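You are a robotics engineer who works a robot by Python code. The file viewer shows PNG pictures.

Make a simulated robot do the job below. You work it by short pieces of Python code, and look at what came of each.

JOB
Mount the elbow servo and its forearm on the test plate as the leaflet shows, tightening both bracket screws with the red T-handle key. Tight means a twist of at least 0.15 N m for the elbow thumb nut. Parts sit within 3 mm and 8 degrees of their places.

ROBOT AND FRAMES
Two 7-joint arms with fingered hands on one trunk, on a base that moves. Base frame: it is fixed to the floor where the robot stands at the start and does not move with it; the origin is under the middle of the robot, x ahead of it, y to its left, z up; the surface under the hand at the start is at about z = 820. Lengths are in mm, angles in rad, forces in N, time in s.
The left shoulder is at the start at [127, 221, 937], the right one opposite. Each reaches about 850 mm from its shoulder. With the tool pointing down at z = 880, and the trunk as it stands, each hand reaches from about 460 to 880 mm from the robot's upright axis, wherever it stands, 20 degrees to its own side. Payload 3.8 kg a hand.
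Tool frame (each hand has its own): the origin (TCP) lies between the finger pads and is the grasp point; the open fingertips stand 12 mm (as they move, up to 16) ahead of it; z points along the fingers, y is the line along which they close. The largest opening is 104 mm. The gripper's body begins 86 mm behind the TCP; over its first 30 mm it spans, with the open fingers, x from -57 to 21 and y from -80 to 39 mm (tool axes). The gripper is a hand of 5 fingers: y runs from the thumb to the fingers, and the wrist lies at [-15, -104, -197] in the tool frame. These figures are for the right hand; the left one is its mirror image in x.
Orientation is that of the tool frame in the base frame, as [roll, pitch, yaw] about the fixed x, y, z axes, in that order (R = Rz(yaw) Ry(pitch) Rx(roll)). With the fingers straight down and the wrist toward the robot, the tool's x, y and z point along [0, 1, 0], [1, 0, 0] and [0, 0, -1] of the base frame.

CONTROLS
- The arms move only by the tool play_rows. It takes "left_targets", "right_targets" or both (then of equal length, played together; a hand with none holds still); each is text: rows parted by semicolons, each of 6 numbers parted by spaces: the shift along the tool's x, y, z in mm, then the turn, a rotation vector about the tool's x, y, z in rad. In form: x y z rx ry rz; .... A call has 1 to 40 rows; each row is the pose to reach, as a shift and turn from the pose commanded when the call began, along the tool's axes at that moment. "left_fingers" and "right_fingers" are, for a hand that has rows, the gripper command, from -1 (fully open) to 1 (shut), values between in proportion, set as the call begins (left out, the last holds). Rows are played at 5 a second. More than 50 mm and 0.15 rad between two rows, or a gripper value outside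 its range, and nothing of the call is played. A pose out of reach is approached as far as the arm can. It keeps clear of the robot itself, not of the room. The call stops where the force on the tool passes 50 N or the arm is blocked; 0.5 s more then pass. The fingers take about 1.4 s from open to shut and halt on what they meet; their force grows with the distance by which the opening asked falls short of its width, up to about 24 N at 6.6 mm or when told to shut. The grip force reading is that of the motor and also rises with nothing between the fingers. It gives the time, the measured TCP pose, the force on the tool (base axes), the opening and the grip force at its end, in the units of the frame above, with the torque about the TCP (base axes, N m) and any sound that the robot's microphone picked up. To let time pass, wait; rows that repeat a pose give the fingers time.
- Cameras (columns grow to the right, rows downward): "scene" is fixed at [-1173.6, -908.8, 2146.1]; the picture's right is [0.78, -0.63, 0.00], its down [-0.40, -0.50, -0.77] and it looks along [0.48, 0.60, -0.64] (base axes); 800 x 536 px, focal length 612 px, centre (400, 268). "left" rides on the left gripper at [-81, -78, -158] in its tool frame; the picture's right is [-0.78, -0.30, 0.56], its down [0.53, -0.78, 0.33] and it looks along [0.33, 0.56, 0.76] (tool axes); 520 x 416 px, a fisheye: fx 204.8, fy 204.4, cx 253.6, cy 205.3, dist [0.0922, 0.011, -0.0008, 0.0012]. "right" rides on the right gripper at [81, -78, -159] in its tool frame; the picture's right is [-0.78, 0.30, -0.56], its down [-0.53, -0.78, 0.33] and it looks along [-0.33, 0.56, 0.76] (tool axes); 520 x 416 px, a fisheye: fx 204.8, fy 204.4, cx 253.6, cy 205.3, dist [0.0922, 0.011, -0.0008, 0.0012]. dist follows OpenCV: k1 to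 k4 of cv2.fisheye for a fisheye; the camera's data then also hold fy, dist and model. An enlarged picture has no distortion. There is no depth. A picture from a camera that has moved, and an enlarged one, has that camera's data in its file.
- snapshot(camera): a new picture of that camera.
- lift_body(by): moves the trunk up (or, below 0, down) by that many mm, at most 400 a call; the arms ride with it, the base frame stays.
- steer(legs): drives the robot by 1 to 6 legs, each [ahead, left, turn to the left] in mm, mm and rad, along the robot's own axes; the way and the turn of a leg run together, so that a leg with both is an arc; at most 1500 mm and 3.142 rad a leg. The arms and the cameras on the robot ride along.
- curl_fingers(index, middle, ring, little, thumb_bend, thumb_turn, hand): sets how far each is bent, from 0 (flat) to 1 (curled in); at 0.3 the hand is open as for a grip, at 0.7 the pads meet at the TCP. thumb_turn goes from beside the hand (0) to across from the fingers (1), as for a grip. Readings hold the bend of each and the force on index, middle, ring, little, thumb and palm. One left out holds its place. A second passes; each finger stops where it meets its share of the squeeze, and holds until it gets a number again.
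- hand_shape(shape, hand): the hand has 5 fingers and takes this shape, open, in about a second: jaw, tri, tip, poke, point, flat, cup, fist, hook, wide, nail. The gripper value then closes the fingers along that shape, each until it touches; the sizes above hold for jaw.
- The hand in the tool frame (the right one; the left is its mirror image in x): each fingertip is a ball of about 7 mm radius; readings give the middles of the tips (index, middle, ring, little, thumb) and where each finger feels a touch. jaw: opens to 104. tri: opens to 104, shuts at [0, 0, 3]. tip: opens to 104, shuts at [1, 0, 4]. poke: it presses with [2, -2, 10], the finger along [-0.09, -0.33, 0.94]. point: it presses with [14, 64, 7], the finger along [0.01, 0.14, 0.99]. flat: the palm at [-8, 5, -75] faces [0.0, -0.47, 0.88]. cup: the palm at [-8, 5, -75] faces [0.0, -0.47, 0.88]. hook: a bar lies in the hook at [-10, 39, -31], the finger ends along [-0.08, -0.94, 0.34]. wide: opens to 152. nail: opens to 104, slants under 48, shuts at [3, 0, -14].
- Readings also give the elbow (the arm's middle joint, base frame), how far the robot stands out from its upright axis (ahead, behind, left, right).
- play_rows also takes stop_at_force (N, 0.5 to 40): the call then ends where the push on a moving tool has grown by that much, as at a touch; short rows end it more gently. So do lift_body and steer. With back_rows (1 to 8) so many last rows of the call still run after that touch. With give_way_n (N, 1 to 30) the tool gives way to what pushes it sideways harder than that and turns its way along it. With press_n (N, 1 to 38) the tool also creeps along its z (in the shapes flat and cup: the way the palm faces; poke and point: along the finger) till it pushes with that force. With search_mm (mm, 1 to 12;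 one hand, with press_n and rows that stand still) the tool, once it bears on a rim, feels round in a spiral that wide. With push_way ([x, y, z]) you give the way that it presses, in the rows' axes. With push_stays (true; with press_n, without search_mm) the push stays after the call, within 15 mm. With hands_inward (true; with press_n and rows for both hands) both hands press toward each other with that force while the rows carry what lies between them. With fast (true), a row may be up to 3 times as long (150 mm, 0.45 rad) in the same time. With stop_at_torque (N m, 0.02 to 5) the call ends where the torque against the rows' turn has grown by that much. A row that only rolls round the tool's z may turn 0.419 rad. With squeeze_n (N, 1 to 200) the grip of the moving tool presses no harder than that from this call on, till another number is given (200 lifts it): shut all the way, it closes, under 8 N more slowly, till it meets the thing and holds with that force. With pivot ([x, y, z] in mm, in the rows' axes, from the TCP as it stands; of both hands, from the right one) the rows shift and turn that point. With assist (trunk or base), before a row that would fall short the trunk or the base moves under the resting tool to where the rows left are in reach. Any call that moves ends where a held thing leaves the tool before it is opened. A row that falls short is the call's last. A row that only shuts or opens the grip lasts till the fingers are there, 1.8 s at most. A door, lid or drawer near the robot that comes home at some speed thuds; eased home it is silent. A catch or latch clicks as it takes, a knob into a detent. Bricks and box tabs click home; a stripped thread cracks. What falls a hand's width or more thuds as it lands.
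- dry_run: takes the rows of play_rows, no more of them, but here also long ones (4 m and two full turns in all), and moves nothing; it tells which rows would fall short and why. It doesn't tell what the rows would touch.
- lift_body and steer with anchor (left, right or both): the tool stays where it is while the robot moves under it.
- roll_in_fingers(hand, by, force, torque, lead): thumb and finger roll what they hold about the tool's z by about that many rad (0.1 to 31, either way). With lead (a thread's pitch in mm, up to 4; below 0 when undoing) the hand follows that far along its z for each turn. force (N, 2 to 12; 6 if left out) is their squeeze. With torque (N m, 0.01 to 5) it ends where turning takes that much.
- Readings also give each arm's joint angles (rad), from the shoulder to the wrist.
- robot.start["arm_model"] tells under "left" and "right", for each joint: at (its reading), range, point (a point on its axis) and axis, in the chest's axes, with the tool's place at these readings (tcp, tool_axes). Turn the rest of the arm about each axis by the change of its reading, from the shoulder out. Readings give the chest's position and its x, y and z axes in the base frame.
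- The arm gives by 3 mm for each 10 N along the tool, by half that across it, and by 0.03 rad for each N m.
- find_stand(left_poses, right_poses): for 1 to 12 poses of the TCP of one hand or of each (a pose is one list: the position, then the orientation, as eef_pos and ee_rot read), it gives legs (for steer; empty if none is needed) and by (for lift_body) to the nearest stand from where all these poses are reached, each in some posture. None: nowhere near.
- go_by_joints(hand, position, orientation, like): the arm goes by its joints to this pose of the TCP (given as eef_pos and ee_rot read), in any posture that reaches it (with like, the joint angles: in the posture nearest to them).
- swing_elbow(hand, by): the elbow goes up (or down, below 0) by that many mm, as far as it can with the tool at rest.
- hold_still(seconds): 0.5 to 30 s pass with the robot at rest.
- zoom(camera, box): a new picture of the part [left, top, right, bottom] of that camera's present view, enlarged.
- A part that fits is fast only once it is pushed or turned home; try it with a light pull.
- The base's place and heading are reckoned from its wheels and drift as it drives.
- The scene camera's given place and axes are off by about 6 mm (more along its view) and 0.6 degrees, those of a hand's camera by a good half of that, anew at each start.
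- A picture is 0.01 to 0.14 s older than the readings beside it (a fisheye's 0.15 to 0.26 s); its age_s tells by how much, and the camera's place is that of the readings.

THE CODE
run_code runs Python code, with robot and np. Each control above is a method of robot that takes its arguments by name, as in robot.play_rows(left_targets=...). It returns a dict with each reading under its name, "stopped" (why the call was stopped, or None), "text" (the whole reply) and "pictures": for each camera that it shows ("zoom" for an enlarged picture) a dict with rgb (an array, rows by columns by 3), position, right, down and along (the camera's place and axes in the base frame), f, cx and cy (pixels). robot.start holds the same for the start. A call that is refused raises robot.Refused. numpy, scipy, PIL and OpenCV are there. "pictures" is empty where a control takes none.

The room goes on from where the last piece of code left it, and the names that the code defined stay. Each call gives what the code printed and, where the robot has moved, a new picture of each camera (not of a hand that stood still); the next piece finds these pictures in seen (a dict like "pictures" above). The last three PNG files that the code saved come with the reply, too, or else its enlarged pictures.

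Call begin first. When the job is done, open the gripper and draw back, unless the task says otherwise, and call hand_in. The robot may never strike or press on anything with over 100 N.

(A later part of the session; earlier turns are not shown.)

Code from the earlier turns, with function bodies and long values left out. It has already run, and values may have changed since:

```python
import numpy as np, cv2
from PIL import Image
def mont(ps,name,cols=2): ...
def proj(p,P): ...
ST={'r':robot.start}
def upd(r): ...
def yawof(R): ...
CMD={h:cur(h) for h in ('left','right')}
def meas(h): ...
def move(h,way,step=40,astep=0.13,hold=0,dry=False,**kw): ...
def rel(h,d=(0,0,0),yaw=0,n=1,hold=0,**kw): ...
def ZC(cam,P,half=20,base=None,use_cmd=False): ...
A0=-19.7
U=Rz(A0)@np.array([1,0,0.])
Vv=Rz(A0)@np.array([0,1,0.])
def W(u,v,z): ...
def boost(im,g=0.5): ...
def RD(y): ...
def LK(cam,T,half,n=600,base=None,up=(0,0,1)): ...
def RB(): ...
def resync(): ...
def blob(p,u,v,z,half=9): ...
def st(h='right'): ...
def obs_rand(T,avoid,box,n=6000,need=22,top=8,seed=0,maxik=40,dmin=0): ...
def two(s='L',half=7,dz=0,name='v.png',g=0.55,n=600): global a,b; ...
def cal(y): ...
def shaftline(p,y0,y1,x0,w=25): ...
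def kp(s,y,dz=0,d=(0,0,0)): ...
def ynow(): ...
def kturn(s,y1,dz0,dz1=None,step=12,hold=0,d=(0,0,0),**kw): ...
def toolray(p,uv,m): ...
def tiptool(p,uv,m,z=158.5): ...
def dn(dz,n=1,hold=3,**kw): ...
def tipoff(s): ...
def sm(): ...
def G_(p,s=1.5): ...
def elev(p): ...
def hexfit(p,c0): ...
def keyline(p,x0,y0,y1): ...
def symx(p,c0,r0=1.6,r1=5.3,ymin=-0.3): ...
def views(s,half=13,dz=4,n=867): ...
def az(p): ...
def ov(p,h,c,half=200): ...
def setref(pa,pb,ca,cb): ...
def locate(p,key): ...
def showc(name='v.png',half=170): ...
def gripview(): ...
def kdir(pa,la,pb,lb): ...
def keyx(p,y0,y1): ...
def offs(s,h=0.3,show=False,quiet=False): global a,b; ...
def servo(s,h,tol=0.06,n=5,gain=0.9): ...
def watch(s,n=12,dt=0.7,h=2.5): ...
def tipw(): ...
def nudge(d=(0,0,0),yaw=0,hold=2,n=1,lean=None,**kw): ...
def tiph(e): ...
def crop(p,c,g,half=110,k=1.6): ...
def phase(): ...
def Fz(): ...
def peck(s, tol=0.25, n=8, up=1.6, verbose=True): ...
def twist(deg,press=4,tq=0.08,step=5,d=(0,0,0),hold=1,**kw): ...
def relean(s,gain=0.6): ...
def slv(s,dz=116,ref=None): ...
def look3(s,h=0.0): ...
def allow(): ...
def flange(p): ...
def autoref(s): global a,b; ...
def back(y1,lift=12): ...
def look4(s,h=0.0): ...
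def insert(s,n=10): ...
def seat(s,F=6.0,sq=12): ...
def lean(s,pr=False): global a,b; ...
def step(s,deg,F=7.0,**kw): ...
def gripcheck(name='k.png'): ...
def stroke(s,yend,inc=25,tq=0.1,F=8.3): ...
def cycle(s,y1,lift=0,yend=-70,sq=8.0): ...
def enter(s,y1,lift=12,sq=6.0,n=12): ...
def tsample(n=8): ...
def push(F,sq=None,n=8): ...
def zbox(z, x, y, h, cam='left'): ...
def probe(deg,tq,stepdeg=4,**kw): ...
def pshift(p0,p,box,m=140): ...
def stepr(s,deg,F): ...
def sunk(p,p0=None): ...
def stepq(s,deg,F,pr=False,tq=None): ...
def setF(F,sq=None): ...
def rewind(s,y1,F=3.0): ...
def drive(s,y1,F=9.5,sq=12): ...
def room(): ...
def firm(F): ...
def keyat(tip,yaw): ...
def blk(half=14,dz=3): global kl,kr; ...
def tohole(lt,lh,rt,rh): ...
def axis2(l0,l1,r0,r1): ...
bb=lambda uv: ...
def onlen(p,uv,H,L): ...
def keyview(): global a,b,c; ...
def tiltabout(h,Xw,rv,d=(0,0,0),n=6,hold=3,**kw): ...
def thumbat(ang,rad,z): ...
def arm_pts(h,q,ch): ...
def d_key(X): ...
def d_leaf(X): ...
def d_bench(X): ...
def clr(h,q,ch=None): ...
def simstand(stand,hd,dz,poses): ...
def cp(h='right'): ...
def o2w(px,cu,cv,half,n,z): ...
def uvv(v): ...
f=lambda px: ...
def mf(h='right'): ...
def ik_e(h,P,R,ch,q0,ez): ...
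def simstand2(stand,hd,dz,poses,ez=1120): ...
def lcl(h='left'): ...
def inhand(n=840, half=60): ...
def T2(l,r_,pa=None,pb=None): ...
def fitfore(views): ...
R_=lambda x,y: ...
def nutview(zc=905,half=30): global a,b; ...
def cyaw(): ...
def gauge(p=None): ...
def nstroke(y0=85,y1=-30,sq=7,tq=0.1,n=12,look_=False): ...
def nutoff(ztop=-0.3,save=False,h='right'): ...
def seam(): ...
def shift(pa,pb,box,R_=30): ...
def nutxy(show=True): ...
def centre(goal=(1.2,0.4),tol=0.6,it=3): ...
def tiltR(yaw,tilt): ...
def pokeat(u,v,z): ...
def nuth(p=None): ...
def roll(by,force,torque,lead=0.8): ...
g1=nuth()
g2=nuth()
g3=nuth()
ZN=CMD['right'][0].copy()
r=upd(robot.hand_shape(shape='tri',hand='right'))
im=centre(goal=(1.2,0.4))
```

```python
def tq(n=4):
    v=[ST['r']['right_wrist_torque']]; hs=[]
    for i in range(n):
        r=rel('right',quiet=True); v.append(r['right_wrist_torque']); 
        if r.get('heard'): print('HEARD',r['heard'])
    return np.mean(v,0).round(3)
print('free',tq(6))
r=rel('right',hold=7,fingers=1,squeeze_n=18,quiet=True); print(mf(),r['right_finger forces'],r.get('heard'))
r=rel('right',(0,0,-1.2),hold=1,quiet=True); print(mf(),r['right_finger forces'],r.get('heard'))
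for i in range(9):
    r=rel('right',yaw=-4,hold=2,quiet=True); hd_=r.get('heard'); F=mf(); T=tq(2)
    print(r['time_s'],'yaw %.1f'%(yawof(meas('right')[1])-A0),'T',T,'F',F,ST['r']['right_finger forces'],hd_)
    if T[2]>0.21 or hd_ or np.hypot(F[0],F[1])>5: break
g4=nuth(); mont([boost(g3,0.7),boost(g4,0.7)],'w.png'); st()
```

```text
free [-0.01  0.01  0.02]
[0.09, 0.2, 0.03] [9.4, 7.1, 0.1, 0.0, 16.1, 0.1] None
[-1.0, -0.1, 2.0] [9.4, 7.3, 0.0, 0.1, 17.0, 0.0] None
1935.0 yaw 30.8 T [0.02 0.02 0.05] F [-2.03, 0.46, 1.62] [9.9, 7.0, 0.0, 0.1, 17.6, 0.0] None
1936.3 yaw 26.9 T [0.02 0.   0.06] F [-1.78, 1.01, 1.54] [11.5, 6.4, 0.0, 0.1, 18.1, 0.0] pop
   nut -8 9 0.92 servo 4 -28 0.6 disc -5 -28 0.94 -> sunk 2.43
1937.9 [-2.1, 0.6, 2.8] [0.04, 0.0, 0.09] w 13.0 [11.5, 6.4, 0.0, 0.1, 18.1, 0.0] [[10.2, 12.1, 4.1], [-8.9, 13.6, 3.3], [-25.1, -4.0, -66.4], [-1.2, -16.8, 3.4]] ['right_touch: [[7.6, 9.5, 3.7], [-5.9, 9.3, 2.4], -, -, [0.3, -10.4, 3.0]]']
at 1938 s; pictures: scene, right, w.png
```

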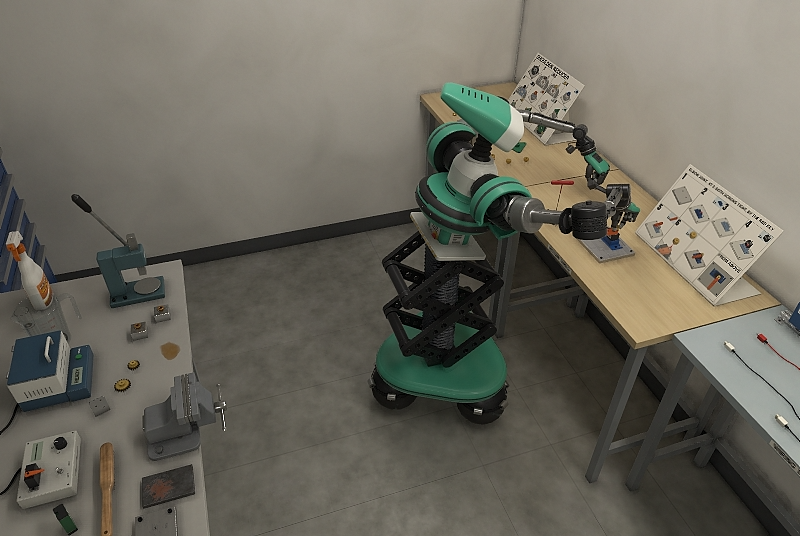

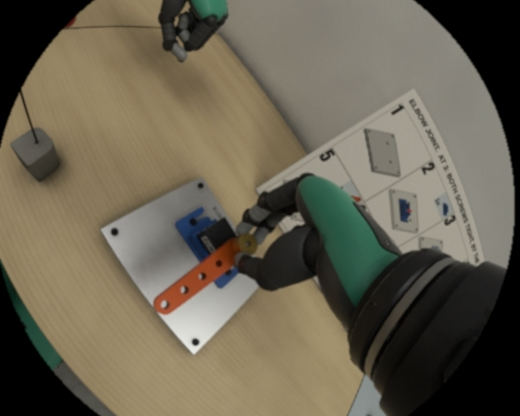

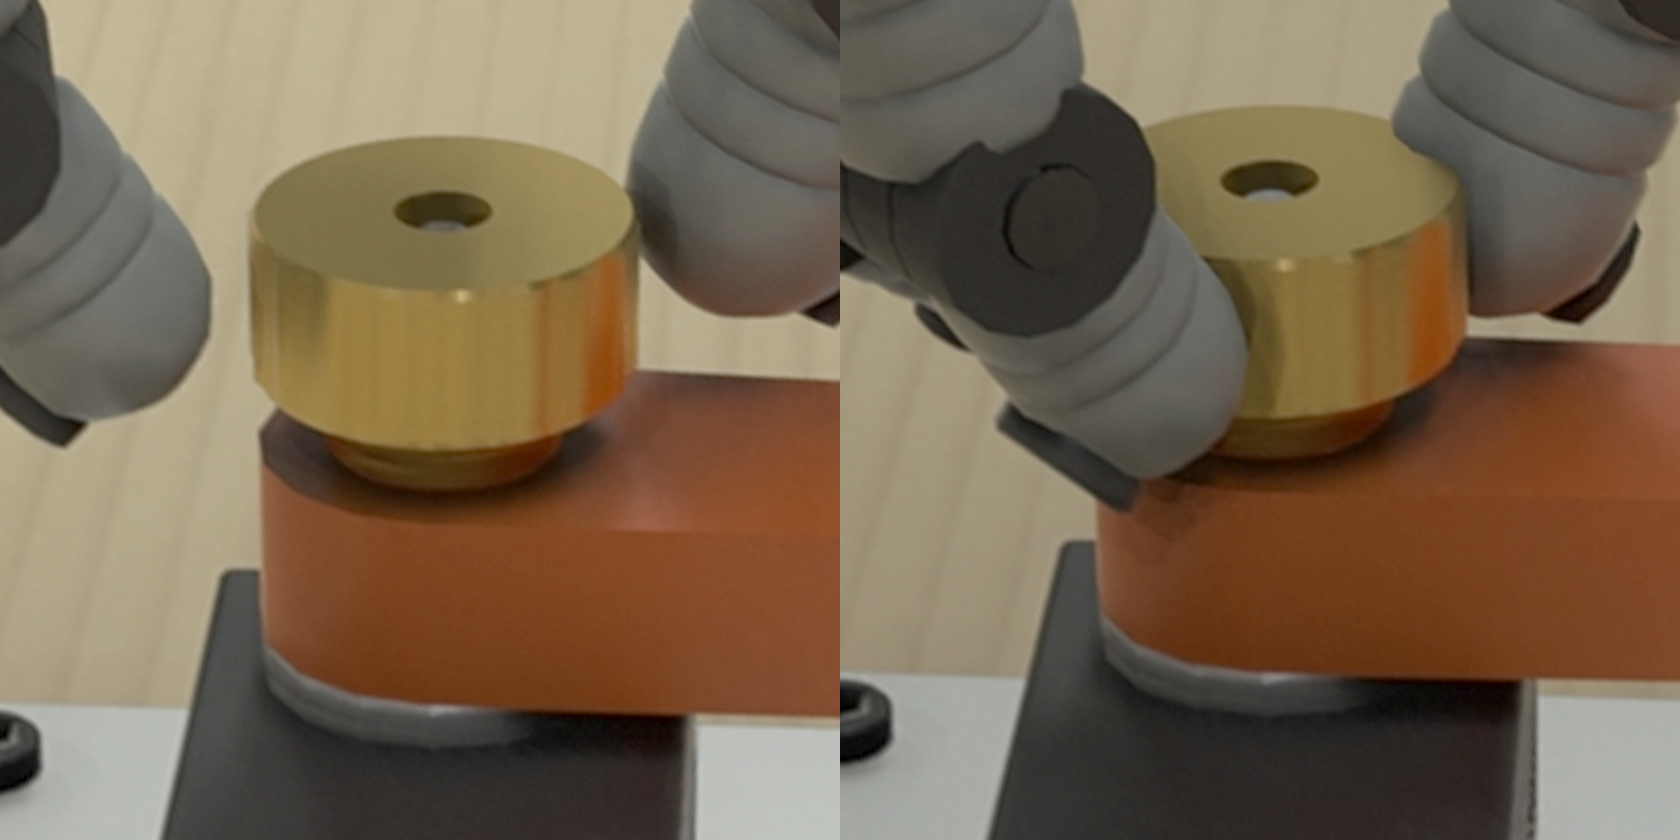

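```python
r=rel('right',(0,0,-0.8),hold=1,quiet=True,squeeze_n=22); print(mf(),r['right_finger forces'],r.get('heard'))
for i in range(10):
    r=rel('right',yaw=-5,hold=2,quiet=True); hd_=r.get('heard'); F=mf(); T=tq(2)
    print(r['time_s'],'yaw %.1f'%(yawof(meas('right')[1])-A0),'T',T,'F',F,ST['r']['right_finger forces'],hd_)
    if T[2]>0.21 or hd_ or np.hypot(F[0],F[1])>6 or F[2]<-1: break
g4=nuth(); h3=LK('left',W(23,10,868),45,840); mont([boost(g4,0.7),boost(h3,0.55)],'w.png'); st()
```

```text
[-1.5, -0.3, 4.4] [13.5, 10.5, 0.1, 0.1, 22.4, 0.1] None
1939.2 yaw 22.0 T [0.   0.   0.08] F [-1.12, 0.04, 3.49] [14.3, 9.7, 0.1, 0.1, 22.7, 0.0] None
1940.4 yaw 17.3 T [0.02 0.01 0.09] F [-1.79, -0.16, 3.29] [14.2, 9.8, 0.0, 0.1, 22.4, 0.0] None
1941.7 yaw 12.4 T [ 0.01 -0.02  0.11] F [-2.6, 0.07, 4.33] [14.0, 8.9, 0.0, 0.0, 22.4, 0.0] None
1943.2 yaw 7.0 T [0.03 0.   0.13] F [-2.57, -1.25, 3.18] [15.9, 7.8, 0.0, 0.0, 21.3, 0.1] None
1944.7 yaw 2.3 T [0.01 0.01 0.13] F [-2.12, -0.6, 2.82] [16.2, 7.9, 0.1, 0.1, 21.7, 0.1] None
1946.0 yaw -3.0 T [ 0.   -0.    0.12] F [-2.35, -0.38, 2.7] [16.2, 8.1, 0.0, 0.0, 22.1, 0.1] None
1947.7 yaw -8.1 T [0.   0.02 0.02] F [-1.87, -0.37, 3.06] [16.4, 6.1, 0.0, 0.0, 22.1, 0.0] None
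1949.7 yaw -13.3 T [ 0.01 -0.01  0.04] F [-2.86, -1.56, 3.12] [16.3, 7.5, 0.1, 0.0, 22.0, 0.1] None
1951.0 yaw -17.8 T [0.03 0.01 0.07] F [-2.23, -0.71, 3.13] [16.4, 7.5, 0.1, 0.1, 22.0, 0.1] None
1952.3 yaw -22.9 T [ 0.   -0.01  0.1 ] F [-2.29, -0.29, 3.8] [17.1, 6.0, 0.1, 0.1, 23.1, 0.1] None
   nut -5 18 0.49 servo 0 -22 0.79 disc -7 -19 0.9 -> sunk 2.43
1952.9 [-2.1, 0.0, 3.4] [0.0, 0.01, 0.1] w 12.5 [17.1, 6.0, 0.1, 0.1, 23.1, 0.1] [[6.6, 13.6, 3.5], [-9.2, 11.0, 3.5], [-25.1, -4.0, -66.4], [-3.0, -14.5, 1.3]] ['right_touch: [[5.9, 11.4, 3.7], [-6.0, 6.8, 2.4], -, -, [-0.5, -10.4, 1.7]]']
at 1953 s; pictures: scene, right, w.png
```

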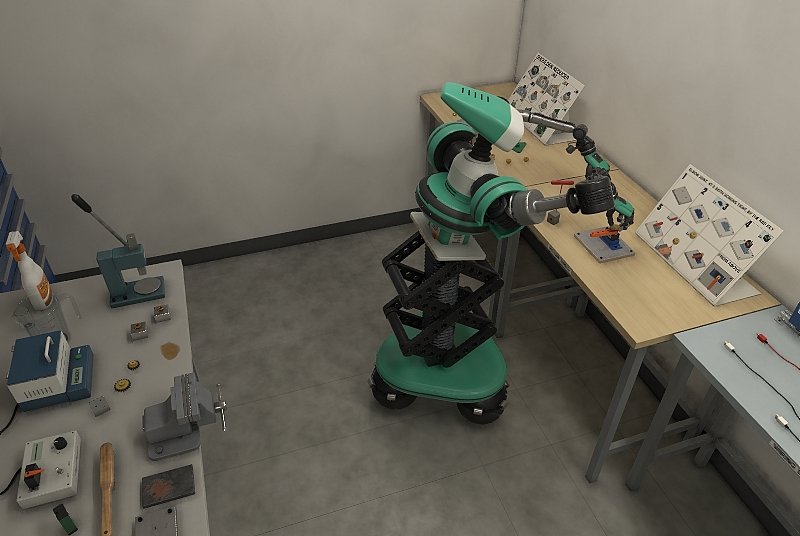

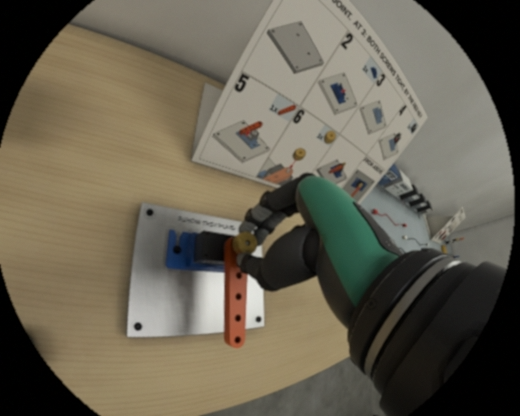

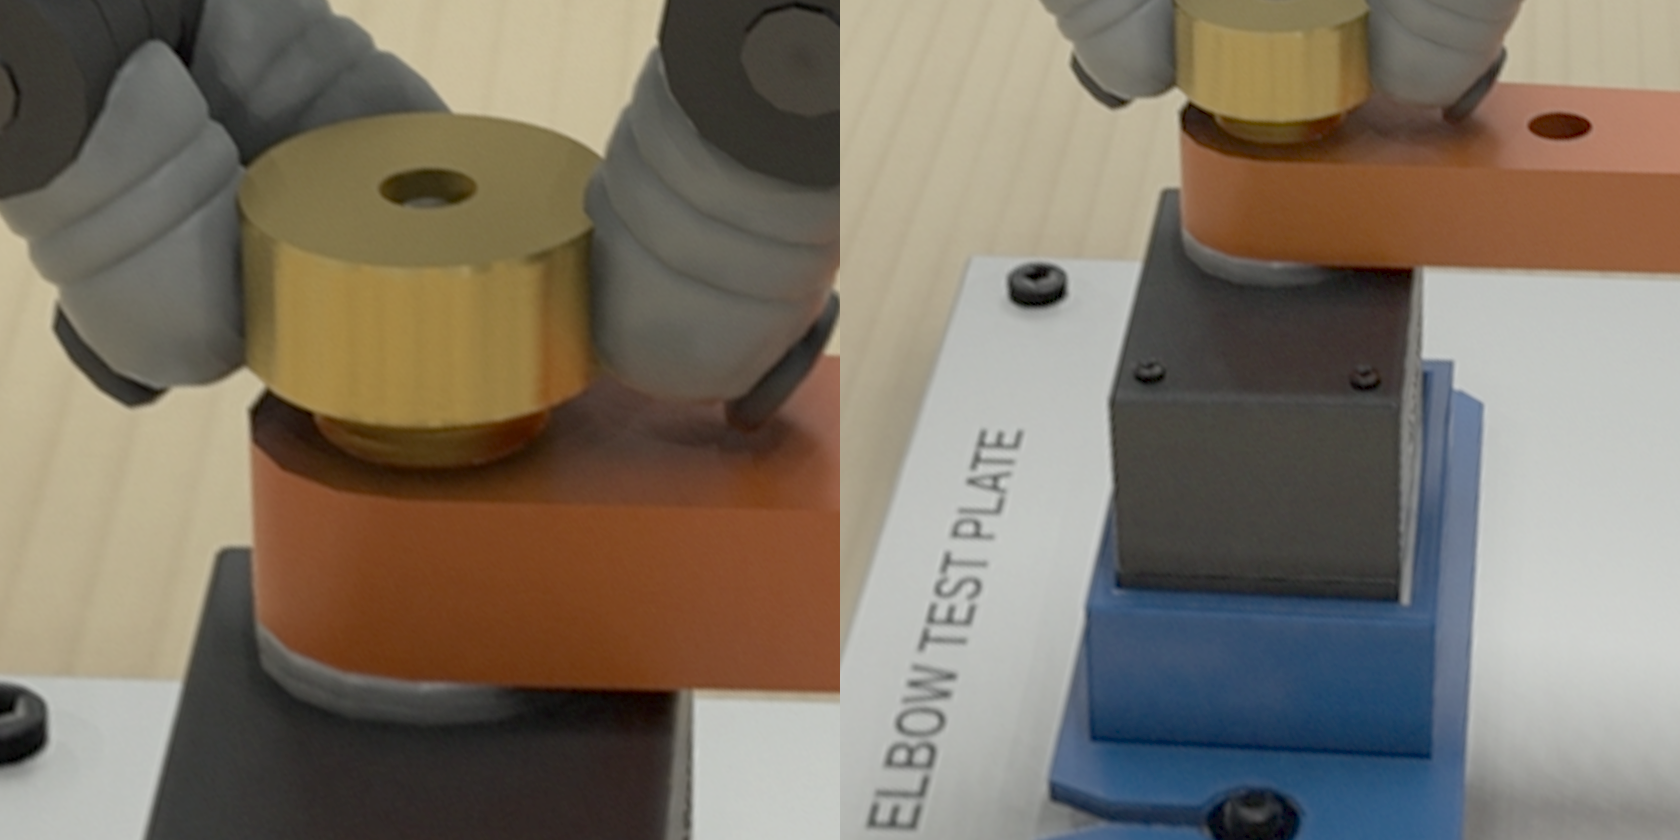

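```python
r=rel('right',hold=4,fingers=0.25,quiet=True); print(r.get('heard')); resync()
move('right',(np.r_[CMD['right'][0][:2],908.6],RD(10)),hold=4,k=0,quiet=True)
def sshift(pa,pb,box,R_=45):
    x0,y0,x1,y1=box; f=lambda p:(lambda g:(cv2.GaussianBlur(g,(0,0),1.2)-cv2.GaussianBlur(g,(0,0),7)))(np.log(p['rgb'].astype(np.float32).sum(2)+20))
    A,B=f(pa),f(pb); m=cv2.matchTemplate(B[y0-R_:y1+R_,x0-R_:x1+R_],A[y0:y1,x0:x1],cv2.TM_CCOEFF_NORMED); iy,ix=np.unravel_index(m.argmax(),m.shape)
    d=lambda a_,b_,c_:0.5*(a_-c_)/(a_-2*b_+c_)
    return np.array([ix-R_+d(*m[iy,ix-1:ix+2]),iy-R_+d(*m[iy-1:iy+2,ix]),m.max()])
def depth(p=None):
    p=p or LK('left',W(23,-8,895),25,840); a_=sshift(g3,p,(330,120,560,160)); a2=sshift(g3,p,(385,180,505,215)); b_=sshift(g3,p,(300,670,540,760))
    print('   top',a_.round(2),'hole',a2.round(2),'disc',b_.round(2),'-> sunk %.3f %.3f'%((a_[1]-b_[1])/15.2,(a2[1]-b_[1])/15.2)); return p
depth(g2); depth(g3); g5=depth(); depth()
im=nutoff(); mont([boost(g3,0.7),boost(g5,0.7)],'w.png'); Image.fromarray(cv2.resize(boost(im,0.7),(900,900),interpolation=cv2.INTER_CUBIC)).save('v.png')
```

```text
None
   top [-2.07 -2.35  0.99] hole [-1.57 -2.41  0.98] disc [-0.76 -1.8   0.94] -> sunk -0.036 -0.040
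   top [0. 0. 1.] hole [0. 0. 1.] disc [ 0. -0.  1.] -> sunk 0.000 0.000
   top [  8.31 -34.15   0.99] hole [  9.21 -33.82   0.99] disc [  8.93 -32.3    0.95] -> sunk -0.121 -0.100
   top [  8.43 -34.15   0.99] hole [  9.15 -33.82   0.99] disc [  8.97 -32.32   0.95] -> sunk -0.120 -0.099
at 1957 s; pictures: scene, right, w.png, v.png
```

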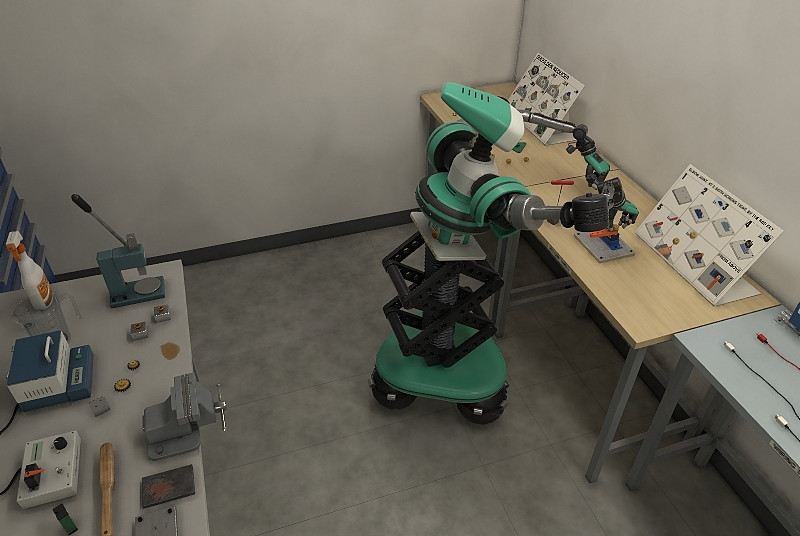

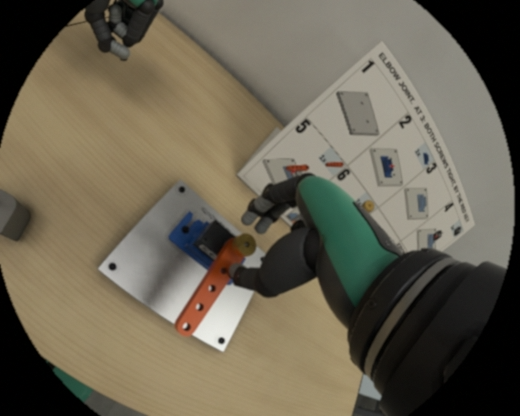

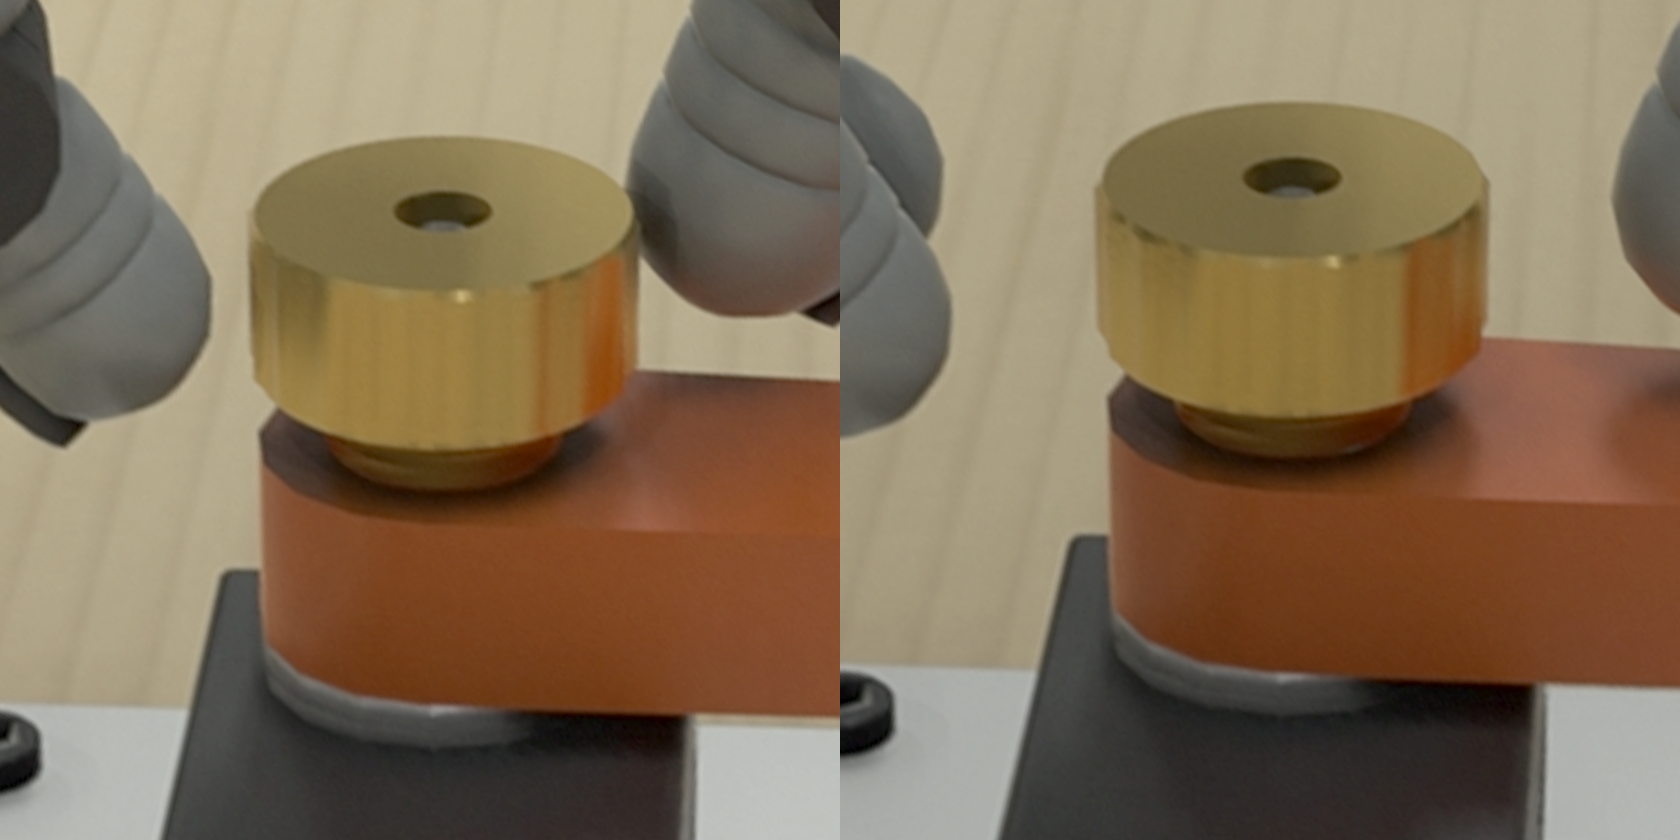

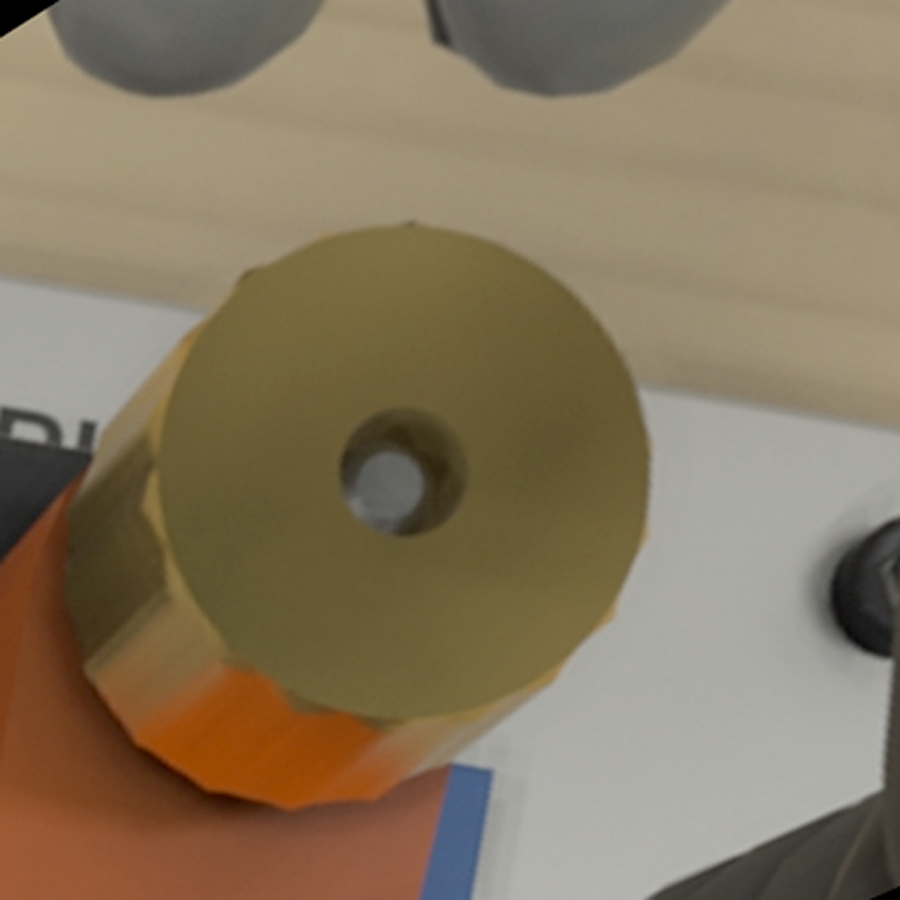

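```python
move('right',(np.r_[CMD['right'][0][:2],908.8],RD(40)),hold=4,k=0,quiet=True)
im=centre(goal=(1.0,0.3))
r=rel('right',(0,0,0),hold=5,fingers=1,squeeze_n=200,quiet=True); print(r['time_s'],mf(),r['right_finger forces'],r.get('heard'))
r=rel('right',(0,0,-1.5),yaw=-60,n=10,stop_at_torque=0.2,quiet=True); print(r['time_s'],r.get('stopped'),'yaw %.1f'%(yawof(meas('right')[1])-A0),r['right_wrist_torque'],r['right_force'],r['right_finger forces'],r.get('heard'))
for i in range(4):
    r=rel('right',quiet=True); print(r['time_s'],r['right_wrist_torque'],r['right_force'],r['right_finger forces'],r.get('heard'))
st(); h3=LK('left',W(23,10,868),45,840); g6=LK('left',W(23,-8,895),25,840); mont([boost(g6,0.7),boost(h3,0.55)],'w.png')
```

```text
nut in tool [1.95 0.95] r 11.1 score 32
   nut in tool [-0.75  0.65] r 11.2 score 31
   nut in tool [ 1.75 -0.35] r 10.9 score 31
1965.3 [0.93, -0.39, 0.23] [11.7, 6.8, 0.1, 0.0, 17.6, 0.1] None
1968.7 stopped in row 10 (right hand): the held thing left the tool; the commanded pose is now the measured one yaw -14.9 [-0.01, -0.01, -0.03] [3.8, -5.5, -0.2] [7.3, 0.1, 0.0, 0.0, 0.1, 0.0] None
1969.2 [-0.04, -0.04, -0.06] [4.9, -5.0, 0.8] [6.6, 0.0, 0.0, 0.1, 0.0, 0.1] None
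1969.6 [0.02, -0.03, -0.08] [5.0, -4.4, 0.1] [6.4, 0.0, 0.1, 0.0, 0.1, 0.1] None
1970.3 [-0.01, 0.0, -0.06] [5.3, -4.7, 1.5] [6.7, 1.5, 0.0, 0.0, 0.0, 0.0] None
1970.7 [-0.03, -0.01, -0.07] [5.1, -5.3, 1.1] [6.9, 1.8, 0.0, 0.0, 0.0, 0.1] None
1970.7 [5.1, -5.3, 1.1] [-0.03, -0.01, -0.07] w 0.0 [6.9, 1.8, 0.0, 0.0, 0.0, 0.1] [[11.6, 0.5, 3.4], [-9.9, -6.9, -1.5], [-24.8, -5.2, -64.8], [2.3, 15.5, -7.2]] ['right_touch: [[10.3, -3.5, 3.2], [-5.3, -3.5, -3.7], -, -, -]']
at 1971 s; pictures: scene, right, w.png
```

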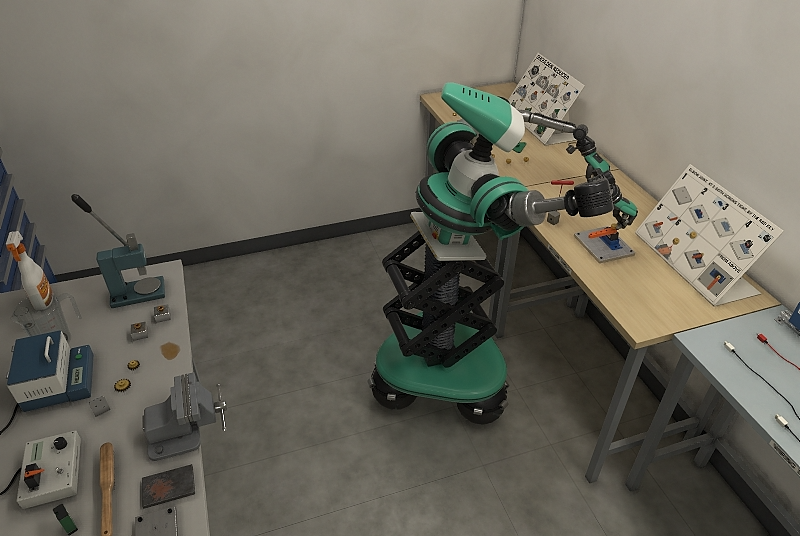

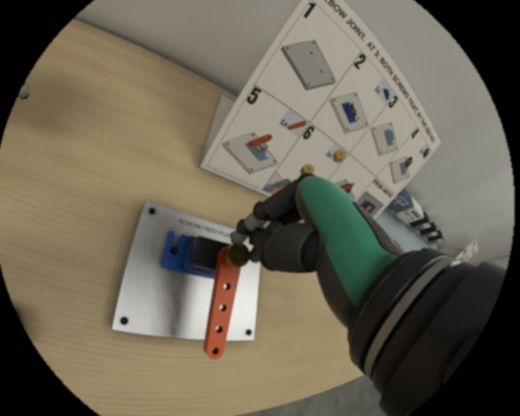

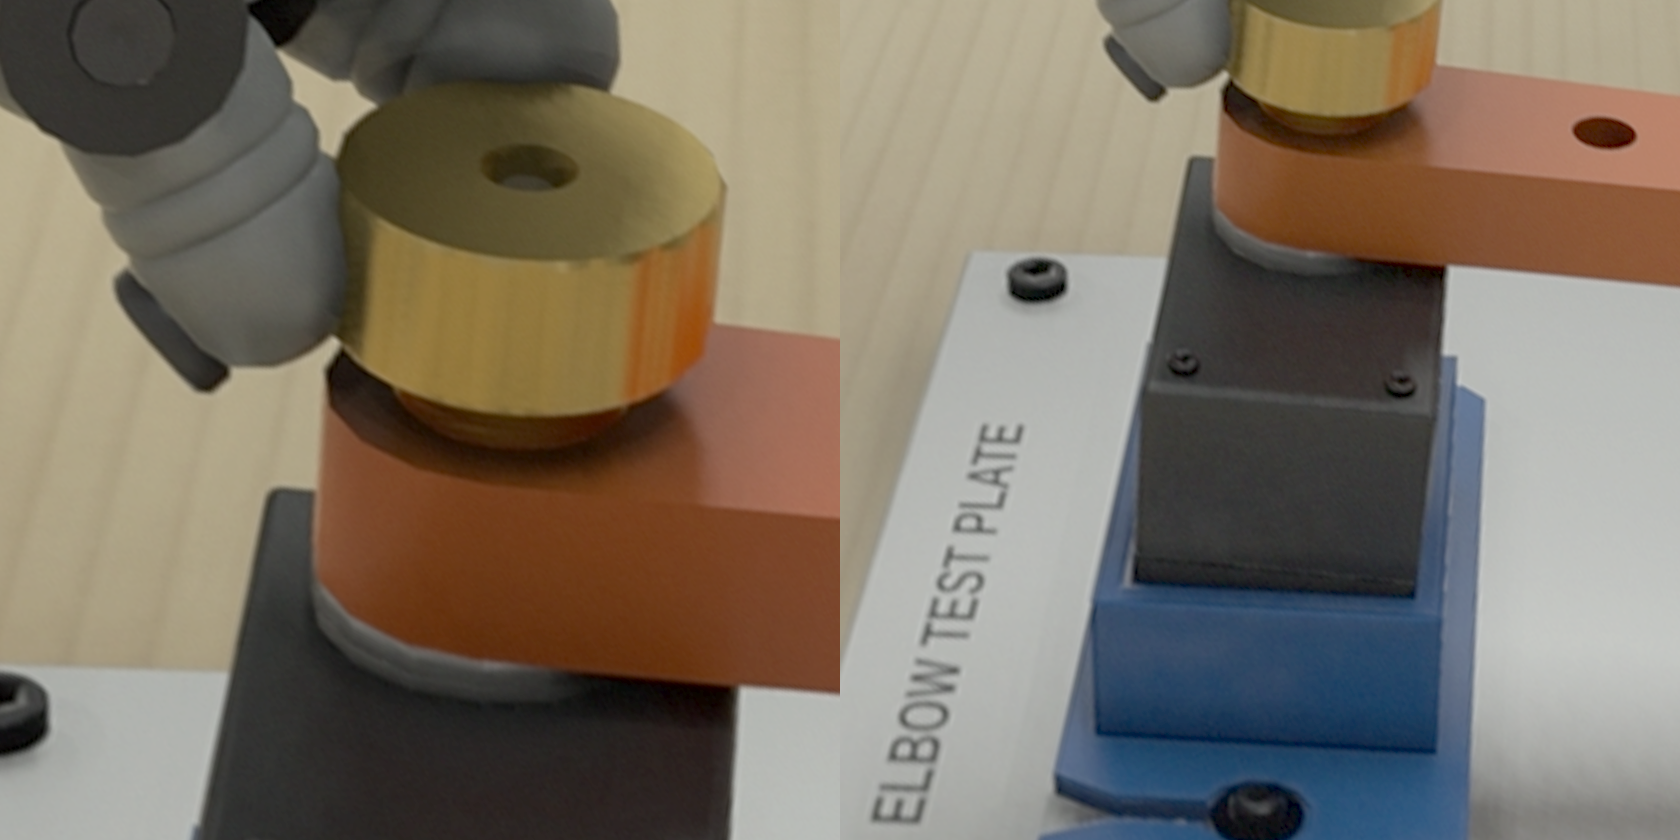

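```python
resync(); R=CMD['right'][1]
r=rel('right',R[:,1]*12,n=3,hold=1,squeeze_n=3,quiet=True); st(); print(r.get('heard'))
if max(r['right_finger forces'])<2.5:
    r=rel('right',(0,0,40),n=4,hold=1,quiet=True); st()
    r=rel('right',hold=5,fingers=0.2,quiet=True); st()
h3=seam(); g6=LK('left',W(23,-8,895),25,840); mont([boost(g6,0.7),boost(h3,0.55)],'w.png')
```

```text
1972.6 [0.0, -1.3, 0.7] [0.0, 0.03, 0.01] w 0.0 [0.0, 0.0, 0.0, 0.0, 0.0, 0.0] [[10.6, 2.8, 4.3], [-9.6, -5.9, -0.4], [-24.6, -5.9, -61.6], [0.9, 11.4, -4.5]] [] 
None
1973.8 [-0.2, -0.9, -0.4] [-0.01, 0.0, -0.04] w 0.0 [0.1, 0.0, 0.0, 0.0, 0.1, 0.0] [[9.4, 4.3, 5.2], [-9.6, -5.9, -0.4], [-24.9, -8.1, -57.3], [0.7, 12.4, -4.1]] [] 
1976.0 [-0.7, -1.2, -0.5] [-0.03, 0.01, 0.01] w 40.6 [0.0, 0.1, 0.0, 0.0, 0.1, 0.1] [[8.7, 28.0, 4.4], [-8.0, 28.2, 4.6], [-24.5, -6.8, -55.3], [-0.2, -28.4, 2.9]] [] 
    servo back (np.int64(5), np.int64(13)) front (np.int64(18), np.int64(-55)) bracket (np.int64(5), np.int64(14)) plate (np.int64(3), np.int64(12))
at 1976 s; pictures: scene, right, w.png
```

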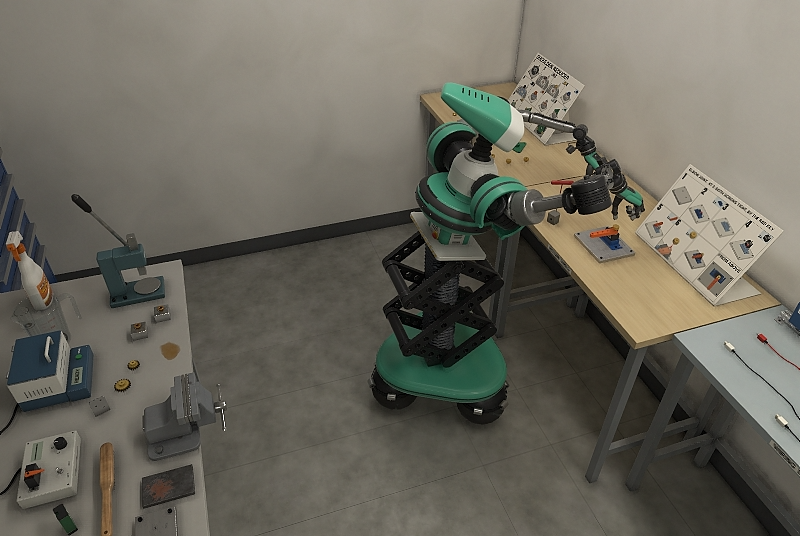

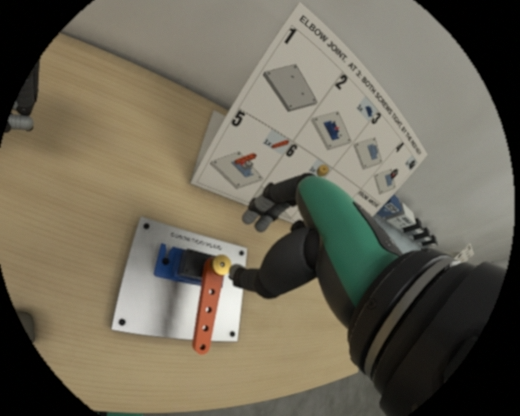

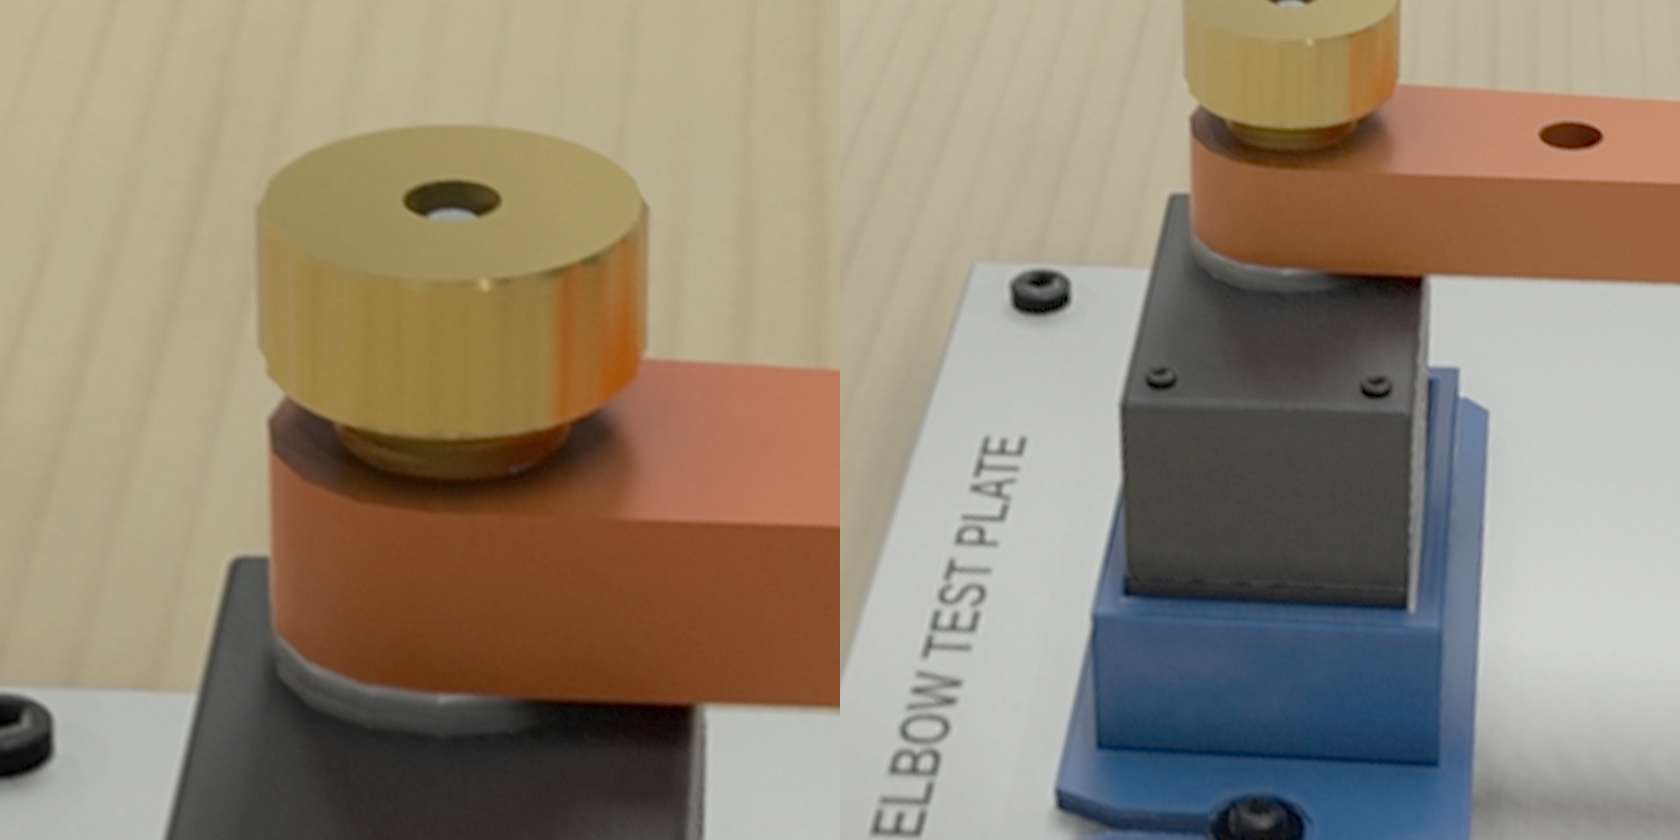

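```python
resync(); move('right',(np.r_[ZN[:2],955],RD(20)),hold=1,quiet=True)
r=upd(robot.hand_shape(shape='tip',hand='right')); resync(); rel('right',hold=4,fingers=0.25,quiet=True)
move('right',(np.r_[ZN[:2],908.3],RD(20)),step=10,hold=4,stop_at_force=3,k=0,quiet=True)
im=centre(goal=(1.6,0.3)); print(meas('right')[0])
def phase(show=False):
    # knurl angle in the plate frame (mod 20 deg), from the ridges' lower corners and tops seen by the right camera
    p=cp(); P,R=meas('right'); z=ZC('right',P,26,p)
    n=400; half=20; s_=0.1; jj,ii=np.meshgrid(np.arange(n),np.arange(n)); Q=P+((half-(jj+.5)*s_)[...,None]*R[:,0]+(half-(ii+.5)*s_)[...,None]*R[:,1]-0.3*R[:,2])
    uv=proj(z,Q).astype(np.float32); im=cv2.remap(z['rgb'],uv[...,0],uv[...,1],cv2.INTER_CUBIC)
    L=cv2.cvtColor(im,cv2.COLOR_RGB2LAB).astype(np.float32); g=cv2.GaussianBlur(L[...,2]*2+L[...,0]*0.5,(0,0),1.2); gx=cv2.Sobel(g,cv2.CV_32F,1,0); gy=cv2.Sobel(g,cv2.CV_32F,0,1)
    th=np.radians(np.arange(-150,40,4)); best=[]
    for r_ in np.arange(108,114,1.):
        for cx in range(150,250):
            Xi=np.round(cx+r_*np.cos(th)).astype(int)[None].repeat(100,0); Yi=np.round(np.arange(150,250)[:,None]+r_*np.sin(th)[None]).astype(int)
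            sc=np.minimum(np.abs(gx[Yi,Xi]*np.cos(th)+gy[Yi,Xi]*np.sin(th)),40).mean(1); k=sc.argmax(); best.append((sc[k],cx,150+k,r_))
    sc,cx,cy,r_=max(best); C=P+(200-cx-.5)*0.1*R[:,0]+(200-cy-.5)*0.1*R[:,1]-0.3*R[:,2]
    # unwrap the side wall, in plate angles
    cam=uvv(z['position']-C); a0=np.degrees(np.arctan2(cam[1],cam[0])); ang=np.arange(a0-80,a0+80,0.25); hh=np.arange(-2,13,0.05); rad=r_/10*1.02
    Q=C+rad*(np.cos(np.radians(ang))[None,:,None]*U+np.sin(np.radians(ang))[None,:,None]*Vv)-hh[:,None,None]*np.array([0,0,1.])
    uv=proj(z,Q).astype(np.float32); un=cv2.remap(z['rgb'],uv[...,0],uv[...,1],cv2.INTER_CUBIC); un=boost(un,0.7).copy()
    for a_ in np.arange(np.ceil(ang[0]/10)*10,ang[-1],10):
        x=int((a_-ang[0])*4); cv2.line(un,(x,0),(x,10),(255,255,255),1); cv2.putText(un,'%d'%(a_%360),(x-12,24),0,0.38,(255,255,255),1)
    Lb=cv2.cvtColor(un,cv2.COLOR_RGB2LAB).astype(np.float32); out=[]
    for (h0,h1_) in ((0.0,1.0),(3,7),(9,10.8)):
        pr=Lb[int((h0+2)/.05):int((h1_+2)/.05),:,0].mean(0); pr=pr-cv2.GaussianBlur(pr[None],(0,0),50)[0]; w=np.hanning(len(pr)); c=(pr*w*np.exp(1j*np.radians(ang)*18)).sum()/w.sum(); out.append((round(np.degrees(np.angle(c))/18%20,1),round(abs(c),1)))
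    print('   phase',out,'nut in tool',np.round([(200-cx-.5)/10,(200-cy-.5)/10],1)); return un
u0=phase(); u1=phase(); Image.fromarray(cv2.resize(np.vstack([u0,u1]),None,fx=1.8,fy=1.5)).save('w.png')
```

```text
nut in tool [3.35 0.45] r 11.0 score 37
   nut in tool [3.05 0.85] r 10.9 score 36
   nut in tool [-0.45  2.85] r 10.9 score 35
[502.6 -49.5 909.6]
   phase [(np.float64(3.1), np.float64(0.3)), (np.float64(7.6), np.float64(1.7)), (np.float64(5.3), np.float64(2.5))] nut in tool [ 1.6 -2.4]
   phase [(np.float64(3.1), np.float64(0.2)), (np.float64(7.5), np.float64(1.7)), (np.float64(5.2), np.float64(2.4))] nut in tool [ 1.6 -2.4]
at 1987 s; pictures: scene, right, w.png
```

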